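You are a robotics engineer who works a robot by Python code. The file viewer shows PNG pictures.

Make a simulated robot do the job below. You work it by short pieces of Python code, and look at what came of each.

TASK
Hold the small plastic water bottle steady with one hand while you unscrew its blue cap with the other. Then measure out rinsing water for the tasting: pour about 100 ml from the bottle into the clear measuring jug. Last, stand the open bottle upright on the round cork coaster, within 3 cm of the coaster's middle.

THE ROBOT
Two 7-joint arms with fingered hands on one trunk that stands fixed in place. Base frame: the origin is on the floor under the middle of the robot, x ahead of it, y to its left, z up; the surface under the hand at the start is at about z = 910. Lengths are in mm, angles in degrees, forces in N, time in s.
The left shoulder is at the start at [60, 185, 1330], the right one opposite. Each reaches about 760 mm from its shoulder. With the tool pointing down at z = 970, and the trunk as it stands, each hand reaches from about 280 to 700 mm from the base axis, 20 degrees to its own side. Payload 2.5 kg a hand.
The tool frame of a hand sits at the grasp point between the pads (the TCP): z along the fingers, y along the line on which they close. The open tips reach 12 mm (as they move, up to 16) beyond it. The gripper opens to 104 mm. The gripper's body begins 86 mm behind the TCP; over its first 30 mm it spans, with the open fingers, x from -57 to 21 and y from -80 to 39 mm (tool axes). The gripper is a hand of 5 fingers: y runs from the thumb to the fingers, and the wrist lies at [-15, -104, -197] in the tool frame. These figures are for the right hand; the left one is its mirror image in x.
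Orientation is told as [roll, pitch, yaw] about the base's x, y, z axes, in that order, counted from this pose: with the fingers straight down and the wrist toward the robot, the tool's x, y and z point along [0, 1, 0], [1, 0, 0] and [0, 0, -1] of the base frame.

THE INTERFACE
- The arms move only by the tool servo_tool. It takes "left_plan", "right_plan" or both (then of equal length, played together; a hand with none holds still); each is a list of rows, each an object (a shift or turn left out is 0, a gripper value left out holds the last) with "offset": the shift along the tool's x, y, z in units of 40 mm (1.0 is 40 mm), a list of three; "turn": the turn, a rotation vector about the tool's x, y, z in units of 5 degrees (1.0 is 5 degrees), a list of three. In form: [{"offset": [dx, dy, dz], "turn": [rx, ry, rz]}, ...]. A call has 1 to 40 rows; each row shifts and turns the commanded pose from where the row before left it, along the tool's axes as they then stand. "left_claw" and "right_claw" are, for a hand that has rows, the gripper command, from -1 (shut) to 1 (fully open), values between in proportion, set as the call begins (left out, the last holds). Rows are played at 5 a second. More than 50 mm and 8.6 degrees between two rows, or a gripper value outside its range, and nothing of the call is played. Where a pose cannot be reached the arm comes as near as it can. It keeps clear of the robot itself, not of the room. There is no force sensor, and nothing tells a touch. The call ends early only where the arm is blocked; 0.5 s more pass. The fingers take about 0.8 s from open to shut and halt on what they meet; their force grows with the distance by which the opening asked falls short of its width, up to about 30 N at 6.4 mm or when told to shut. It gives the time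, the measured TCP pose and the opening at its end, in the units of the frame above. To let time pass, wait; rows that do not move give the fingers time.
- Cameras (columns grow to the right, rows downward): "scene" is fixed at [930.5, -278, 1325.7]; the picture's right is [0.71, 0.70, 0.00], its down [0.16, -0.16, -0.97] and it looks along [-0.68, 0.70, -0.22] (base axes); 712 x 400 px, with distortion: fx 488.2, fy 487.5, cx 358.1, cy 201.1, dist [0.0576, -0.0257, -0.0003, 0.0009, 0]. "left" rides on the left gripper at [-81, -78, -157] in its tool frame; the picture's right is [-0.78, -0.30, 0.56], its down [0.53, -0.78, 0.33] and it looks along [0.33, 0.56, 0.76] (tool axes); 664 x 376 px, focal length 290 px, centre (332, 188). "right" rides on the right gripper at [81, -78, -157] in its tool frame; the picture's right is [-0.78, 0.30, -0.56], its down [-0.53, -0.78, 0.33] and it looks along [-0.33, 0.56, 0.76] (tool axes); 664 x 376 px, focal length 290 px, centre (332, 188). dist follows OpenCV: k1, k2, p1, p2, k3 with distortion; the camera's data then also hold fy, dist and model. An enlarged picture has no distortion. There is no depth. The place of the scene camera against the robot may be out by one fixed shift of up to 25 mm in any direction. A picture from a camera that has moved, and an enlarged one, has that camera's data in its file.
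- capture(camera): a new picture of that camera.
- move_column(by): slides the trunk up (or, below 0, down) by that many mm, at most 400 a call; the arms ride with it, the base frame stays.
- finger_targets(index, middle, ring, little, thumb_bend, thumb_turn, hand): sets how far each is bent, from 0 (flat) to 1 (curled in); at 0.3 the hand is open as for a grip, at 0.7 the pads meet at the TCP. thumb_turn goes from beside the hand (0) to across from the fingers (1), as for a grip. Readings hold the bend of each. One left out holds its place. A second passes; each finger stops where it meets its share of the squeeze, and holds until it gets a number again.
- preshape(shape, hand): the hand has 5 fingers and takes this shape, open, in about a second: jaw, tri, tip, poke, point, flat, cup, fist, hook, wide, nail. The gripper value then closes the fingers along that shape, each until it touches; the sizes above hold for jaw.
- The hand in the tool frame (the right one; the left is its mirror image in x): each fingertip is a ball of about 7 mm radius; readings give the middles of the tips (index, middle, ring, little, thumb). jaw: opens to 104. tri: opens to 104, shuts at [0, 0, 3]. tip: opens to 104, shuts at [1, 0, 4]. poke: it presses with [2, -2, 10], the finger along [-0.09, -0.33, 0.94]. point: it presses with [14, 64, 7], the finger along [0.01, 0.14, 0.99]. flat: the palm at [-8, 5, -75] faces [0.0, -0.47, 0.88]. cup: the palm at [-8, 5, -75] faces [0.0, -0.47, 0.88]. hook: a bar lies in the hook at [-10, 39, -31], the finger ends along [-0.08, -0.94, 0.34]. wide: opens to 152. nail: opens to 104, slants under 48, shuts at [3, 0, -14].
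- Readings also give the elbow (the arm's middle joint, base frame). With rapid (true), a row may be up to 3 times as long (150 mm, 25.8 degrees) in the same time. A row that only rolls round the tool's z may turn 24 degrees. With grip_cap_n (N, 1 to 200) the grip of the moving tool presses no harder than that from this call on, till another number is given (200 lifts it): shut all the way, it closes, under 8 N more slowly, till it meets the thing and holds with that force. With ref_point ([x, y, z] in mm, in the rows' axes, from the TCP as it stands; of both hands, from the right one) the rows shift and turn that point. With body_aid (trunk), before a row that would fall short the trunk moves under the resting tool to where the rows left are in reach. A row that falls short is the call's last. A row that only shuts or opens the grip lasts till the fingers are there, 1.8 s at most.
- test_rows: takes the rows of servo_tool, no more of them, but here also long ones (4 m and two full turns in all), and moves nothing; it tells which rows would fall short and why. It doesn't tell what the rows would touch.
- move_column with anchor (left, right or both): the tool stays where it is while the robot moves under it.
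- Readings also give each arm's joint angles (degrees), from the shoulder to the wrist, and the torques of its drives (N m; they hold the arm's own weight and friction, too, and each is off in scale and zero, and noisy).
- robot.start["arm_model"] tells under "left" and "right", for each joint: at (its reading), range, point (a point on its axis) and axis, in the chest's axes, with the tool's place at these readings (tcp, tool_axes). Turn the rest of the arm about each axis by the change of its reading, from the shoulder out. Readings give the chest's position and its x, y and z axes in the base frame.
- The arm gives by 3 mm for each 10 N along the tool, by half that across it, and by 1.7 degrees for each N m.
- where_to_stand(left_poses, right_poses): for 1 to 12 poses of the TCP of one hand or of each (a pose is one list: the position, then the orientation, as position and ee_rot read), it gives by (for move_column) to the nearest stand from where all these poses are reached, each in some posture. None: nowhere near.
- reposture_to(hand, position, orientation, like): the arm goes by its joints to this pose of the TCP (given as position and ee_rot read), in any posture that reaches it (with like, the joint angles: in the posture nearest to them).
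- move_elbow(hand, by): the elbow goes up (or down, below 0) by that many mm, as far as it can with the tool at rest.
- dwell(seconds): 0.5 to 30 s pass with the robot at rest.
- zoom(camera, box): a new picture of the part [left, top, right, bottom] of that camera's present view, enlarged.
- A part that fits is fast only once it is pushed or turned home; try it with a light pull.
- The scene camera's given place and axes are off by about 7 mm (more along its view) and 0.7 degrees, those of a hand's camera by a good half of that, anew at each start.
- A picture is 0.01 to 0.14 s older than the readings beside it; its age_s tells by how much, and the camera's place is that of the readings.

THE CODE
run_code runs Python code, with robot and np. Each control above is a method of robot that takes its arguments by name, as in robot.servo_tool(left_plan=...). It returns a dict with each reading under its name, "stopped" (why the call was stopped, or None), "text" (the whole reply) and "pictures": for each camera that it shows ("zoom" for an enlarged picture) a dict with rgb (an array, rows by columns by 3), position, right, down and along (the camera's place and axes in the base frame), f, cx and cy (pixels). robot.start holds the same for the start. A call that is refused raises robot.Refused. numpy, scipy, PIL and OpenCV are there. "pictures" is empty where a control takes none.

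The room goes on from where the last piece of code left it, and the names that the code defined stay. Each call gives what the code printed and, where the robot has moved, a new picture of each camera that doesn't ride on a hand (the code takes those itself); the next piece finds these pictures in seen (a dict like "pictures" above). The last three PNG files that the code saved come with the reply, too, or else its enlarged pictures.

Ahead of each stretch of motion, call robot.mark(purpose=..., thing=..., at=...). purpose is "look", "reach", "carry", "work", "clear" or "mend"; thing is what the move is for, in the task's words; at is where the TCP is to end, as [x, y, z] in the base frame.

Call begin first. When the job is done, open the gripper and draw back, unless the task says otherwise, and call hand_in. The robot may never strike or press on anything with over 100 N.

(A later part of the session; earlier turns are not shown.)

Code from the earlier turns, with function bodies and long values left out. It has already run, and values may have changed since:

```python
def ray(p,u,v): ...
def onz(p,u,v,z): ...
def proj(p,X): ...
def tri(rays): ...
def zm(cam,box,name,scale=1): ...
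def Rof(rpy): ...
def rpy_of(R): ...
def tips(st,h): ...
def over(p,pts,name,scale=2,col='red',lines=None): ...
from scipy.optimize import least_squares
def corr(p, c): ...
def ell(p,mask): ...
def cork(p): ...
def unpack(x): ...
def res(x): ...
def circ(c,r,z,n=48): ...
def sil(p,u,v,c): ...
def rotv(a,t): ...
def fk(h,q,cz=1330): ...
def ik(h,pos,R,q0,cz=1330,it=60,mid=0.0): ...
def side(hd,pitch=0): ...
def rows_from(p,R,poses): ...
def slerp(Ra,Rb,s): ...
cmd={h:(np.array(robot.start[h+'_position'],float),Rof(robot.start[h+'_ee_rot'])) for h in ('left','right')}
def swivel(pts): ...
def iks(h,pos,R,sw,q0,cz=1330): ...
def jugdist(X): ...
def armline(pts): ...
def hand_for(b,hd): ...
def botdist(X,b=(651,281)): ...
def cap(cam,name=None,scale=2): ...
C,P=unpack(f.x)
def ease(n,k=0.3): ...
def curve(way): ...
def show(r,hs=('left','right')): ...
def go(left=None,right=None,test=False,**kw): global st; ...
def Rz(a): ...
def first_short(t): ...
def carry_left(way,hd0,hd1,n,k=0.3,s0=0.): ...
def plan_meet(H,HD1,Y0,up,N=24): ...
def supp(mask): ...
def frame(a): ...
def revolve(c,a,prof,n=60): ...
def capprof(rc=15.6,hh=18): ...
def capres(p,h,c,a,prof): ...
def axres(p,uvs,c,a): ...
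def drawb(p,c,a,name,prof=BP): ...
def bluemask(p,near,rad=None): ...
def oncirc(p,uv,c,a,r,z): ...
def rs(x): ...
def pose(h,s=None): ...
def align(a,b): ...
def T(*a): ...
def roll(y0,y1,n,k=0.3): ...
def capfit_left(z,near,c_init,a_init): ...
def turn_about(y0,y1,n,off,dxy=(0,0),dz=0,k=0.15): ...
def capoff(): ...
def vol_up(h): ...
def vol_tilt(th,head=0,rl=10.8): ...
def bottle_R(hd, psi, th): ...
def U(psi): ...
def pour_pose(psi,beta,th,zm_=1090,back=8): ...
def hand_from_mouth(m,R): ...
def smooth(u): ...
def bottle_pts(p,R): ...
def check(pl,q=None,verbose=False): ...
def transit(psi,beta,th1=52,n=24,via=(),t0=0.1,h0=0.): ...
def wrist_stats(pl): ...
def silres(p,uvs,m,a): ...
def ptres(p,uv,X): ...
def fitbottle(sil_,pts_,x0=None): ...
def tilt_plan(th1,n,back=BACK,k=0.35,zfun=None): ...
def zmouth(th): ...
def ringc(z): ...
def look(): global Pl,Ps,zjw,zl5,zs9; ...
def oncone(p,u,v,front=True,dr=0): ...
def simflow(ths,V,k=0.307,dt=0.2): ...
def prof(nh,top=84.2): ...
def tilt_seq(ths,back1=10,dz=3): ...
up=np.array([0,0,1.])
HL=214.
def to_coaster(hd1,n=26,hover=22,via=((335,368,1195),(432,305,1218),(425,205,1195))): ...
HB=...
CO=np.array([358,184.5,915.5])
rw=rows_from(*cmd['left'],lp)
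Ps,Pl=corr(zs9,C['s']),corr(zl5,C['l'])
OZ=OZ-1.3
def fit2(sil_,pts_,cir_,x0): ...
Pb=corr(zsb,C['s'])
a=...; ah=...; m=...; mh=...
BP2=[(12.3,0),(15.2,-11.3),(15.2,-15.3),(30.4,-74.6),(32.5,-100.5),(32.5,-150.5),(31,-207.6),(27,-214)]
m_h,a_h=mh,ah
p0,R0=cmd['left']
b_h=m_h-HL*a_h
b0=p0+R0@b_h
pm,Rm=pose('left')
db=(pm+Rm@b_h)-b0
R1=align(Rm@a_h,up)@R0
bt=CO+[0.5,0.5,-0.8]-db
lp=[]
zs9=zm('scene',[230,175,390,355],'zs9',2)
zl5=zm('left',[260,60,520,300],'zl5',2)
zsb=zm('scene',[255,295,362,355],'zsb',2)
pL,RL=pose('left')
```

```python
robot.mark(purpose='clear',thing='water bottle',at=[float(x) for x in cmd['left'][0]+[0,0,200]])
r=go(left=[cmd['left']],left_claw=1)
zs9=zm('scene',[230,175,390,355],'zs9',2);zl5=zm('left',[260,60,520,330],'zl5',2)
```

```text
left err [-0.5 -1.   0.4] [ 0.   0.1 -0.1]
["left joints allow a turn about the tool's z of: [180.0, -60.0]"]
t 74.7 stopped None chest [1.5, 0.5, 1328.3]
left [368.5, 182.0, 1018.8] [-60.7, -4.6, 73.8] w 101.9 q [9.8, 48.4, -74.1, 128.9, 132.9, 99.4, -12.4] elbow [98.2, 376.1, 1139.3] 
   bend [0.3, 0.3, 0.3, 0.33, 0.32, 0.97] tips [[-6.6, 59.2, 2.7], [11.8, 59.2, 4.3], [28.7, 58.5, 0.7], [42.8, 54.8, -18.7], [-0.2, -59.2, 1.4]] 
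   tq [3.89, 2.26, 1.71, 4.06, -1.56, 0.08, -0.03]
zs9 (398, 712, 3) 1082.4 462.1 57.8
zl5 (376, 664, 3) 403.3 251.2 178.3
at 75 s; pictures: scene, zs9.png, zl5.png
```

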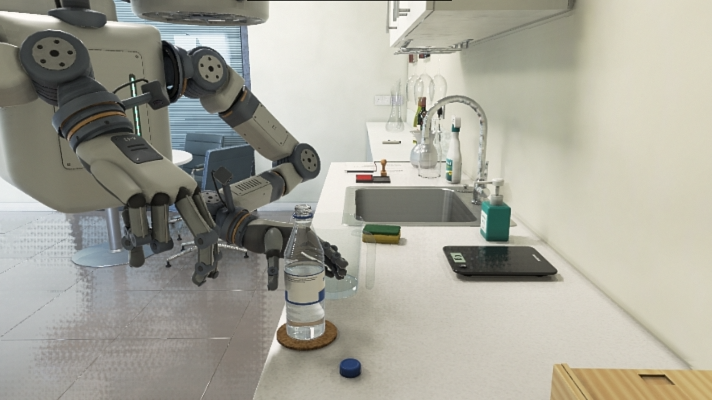

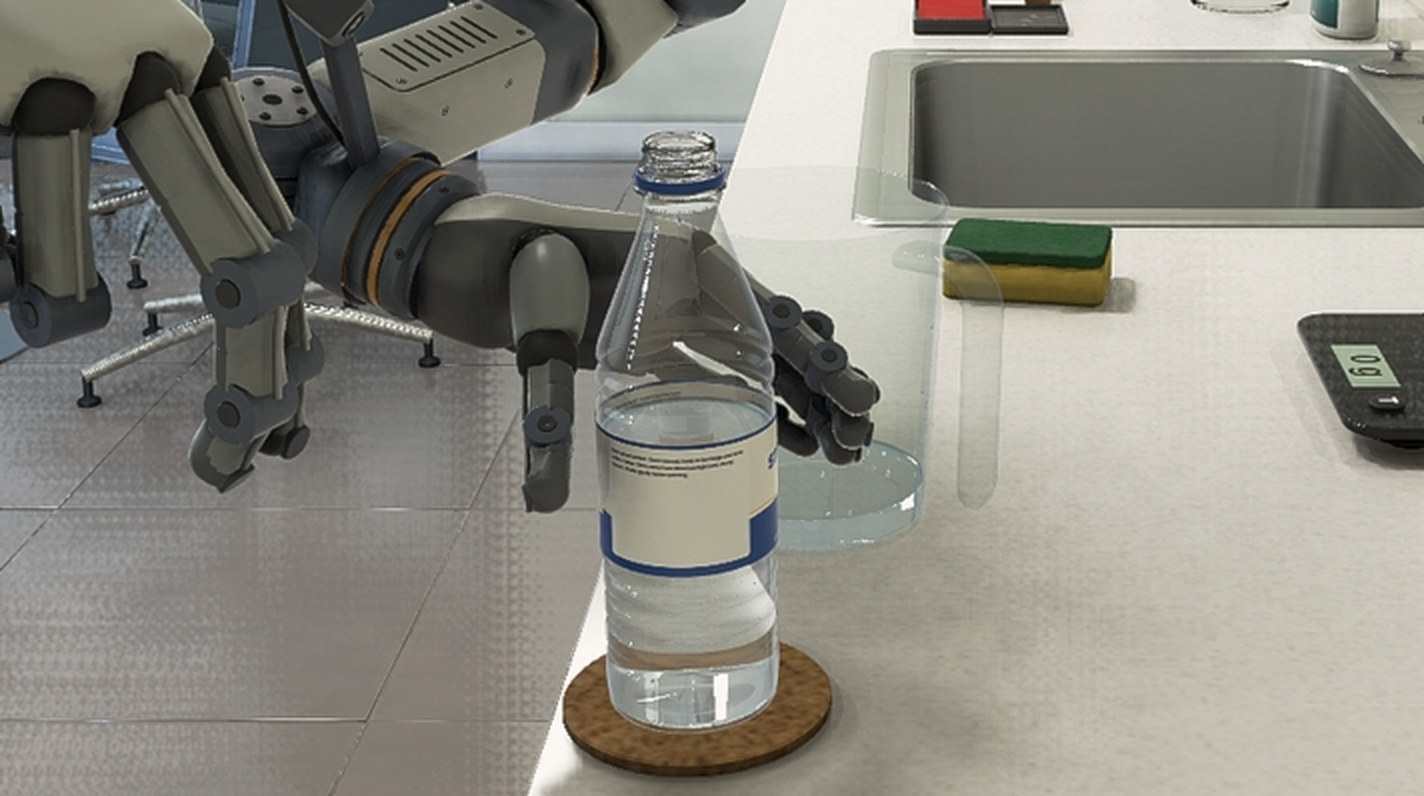

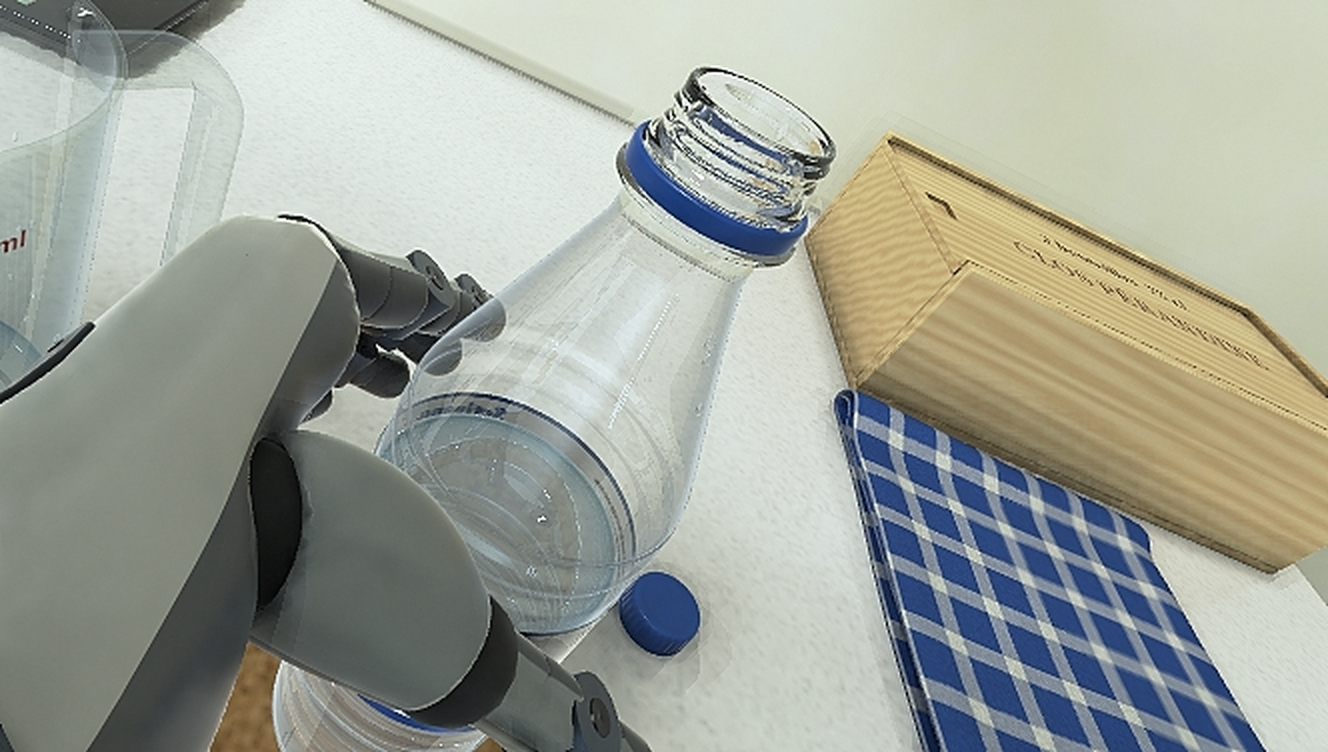

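```python
r=robot.move_column(by=205);st=r;show(r)
zs9=zm('scene',[230,175,410,385],'zs9',2);zjw=zm('scene',[262,250,440,385],'zjw',2);L9=cap('left','l9')
```

```text
t 77.9 stopped None chest [-0.5, -1.3, 1534.5]
left [369.1, 182.6, 1223.3] [-60.7, -4.6, 73.7] w 101.5 q [10.1, 48.5, -74.6, 128.8, 133.0, 99.6, -12.0] elbow [97.3, 374.7, 1344.1] 
   bend [0.3, 0.3, 0.3, 0.32, 0.32, 0.99] tips [[-6.0, 57.9, 3.5], [11.8, 59.2, 4.3], [28.0, 59.2, 0.3], [42.8, 54.8, -18.7], [0.9, -58.7, 1.9]] 
   tq [4.67, 2.02, 1.91, 4.42, -1.48, 0.15, -0.06]
right [449.5, -68.6, 1333.8] [0.1, -0.2, 20.3] w 76.3 q [80.9, 44.8, -80.3, 118.7, -124.1, 73.6, -124.4] elbow [263.3, -361.8, 1505.0] 
   bend [0.4, 0.4, 0.95, 0.96, 0.41, 0.99] tips [[8.7, 45.8, 4.5], [-9.3, 45.2, 4.3], [-25.3, -7.0, -54.6], [-35.7, -8.5, -62.4], [0.7, -47.1, 2.4]] 
   tq [8.58, 0.19, 5.2, 0.32, -0.52, -0.35, 0.04]
zs9 (398, 712, 3) 929.3 428.1 49.6
zjw (398, 712, 3) 1448.7 377.0 -145.0
at 78 s; pictures: scene, zs9.png, zjw.png, l9.png
```

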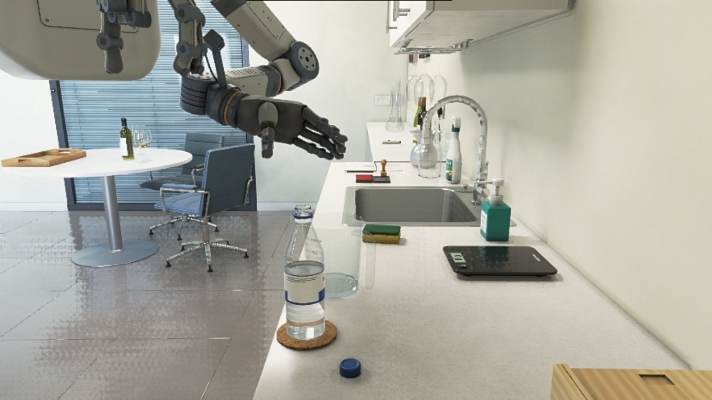

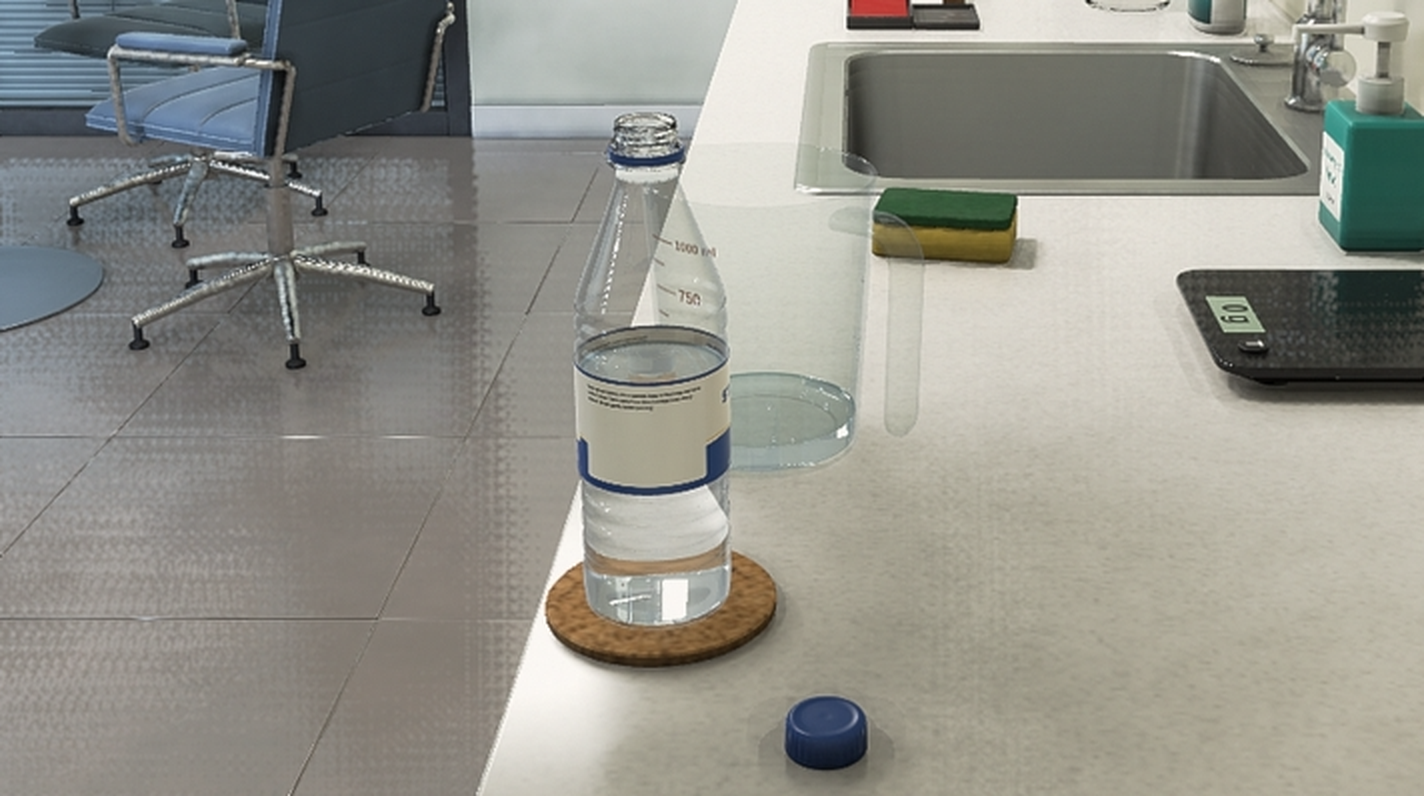

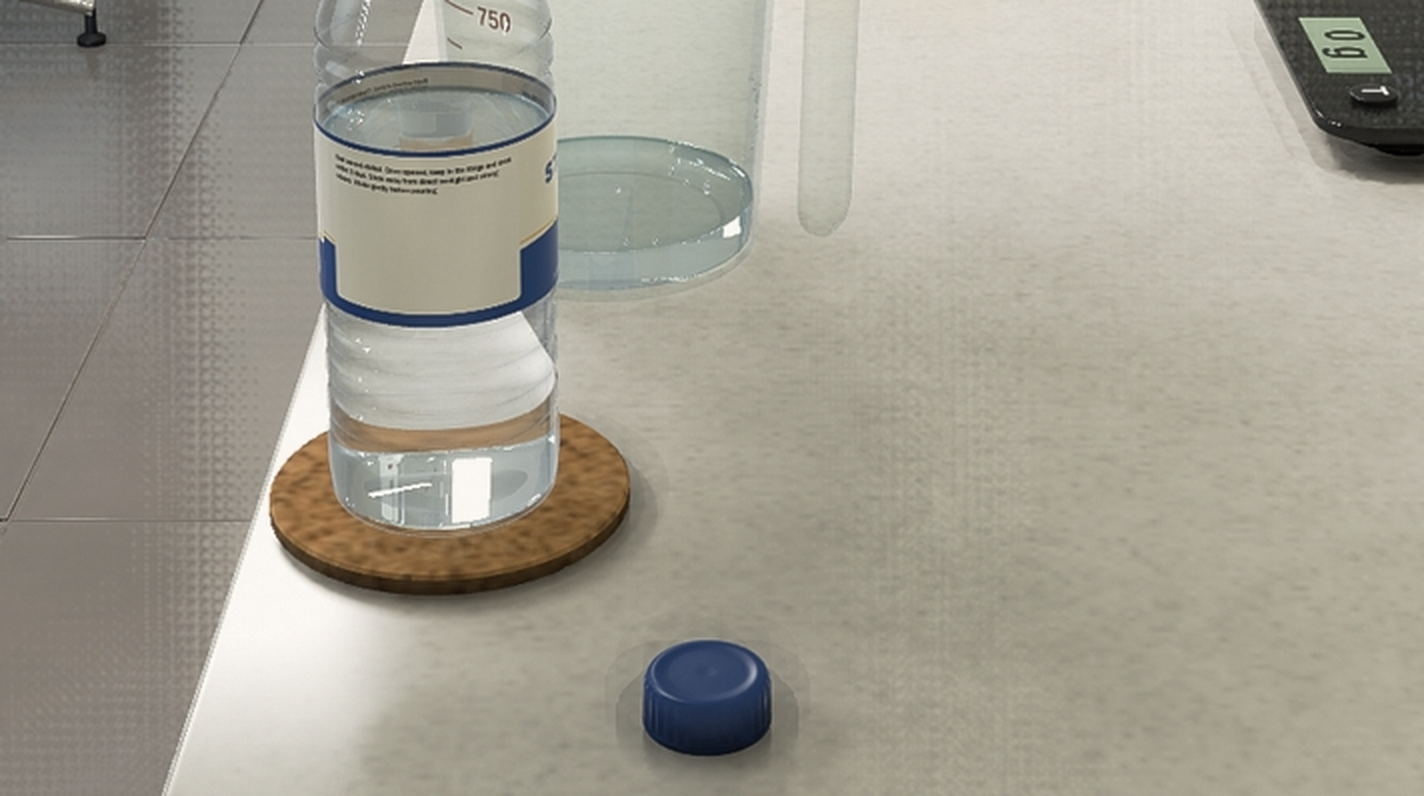

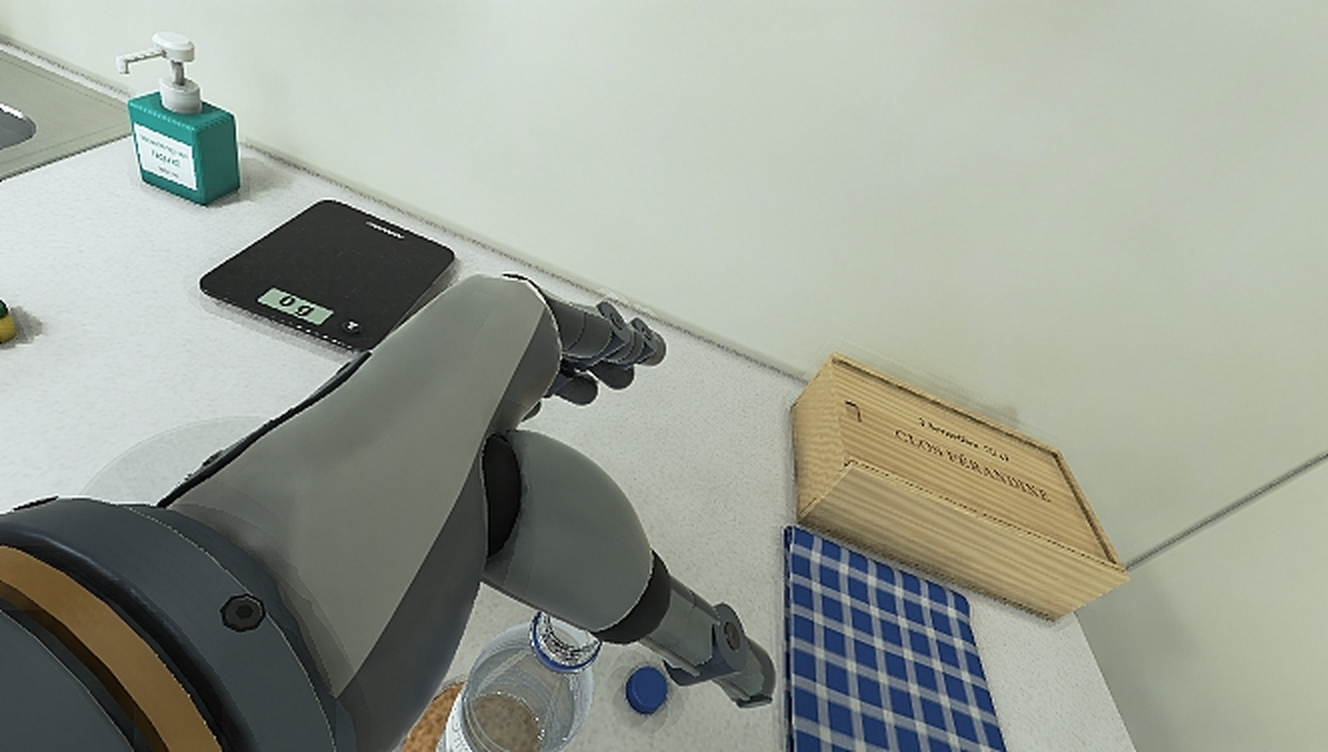

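Request:
hand_in()

```text
Handed in.
```

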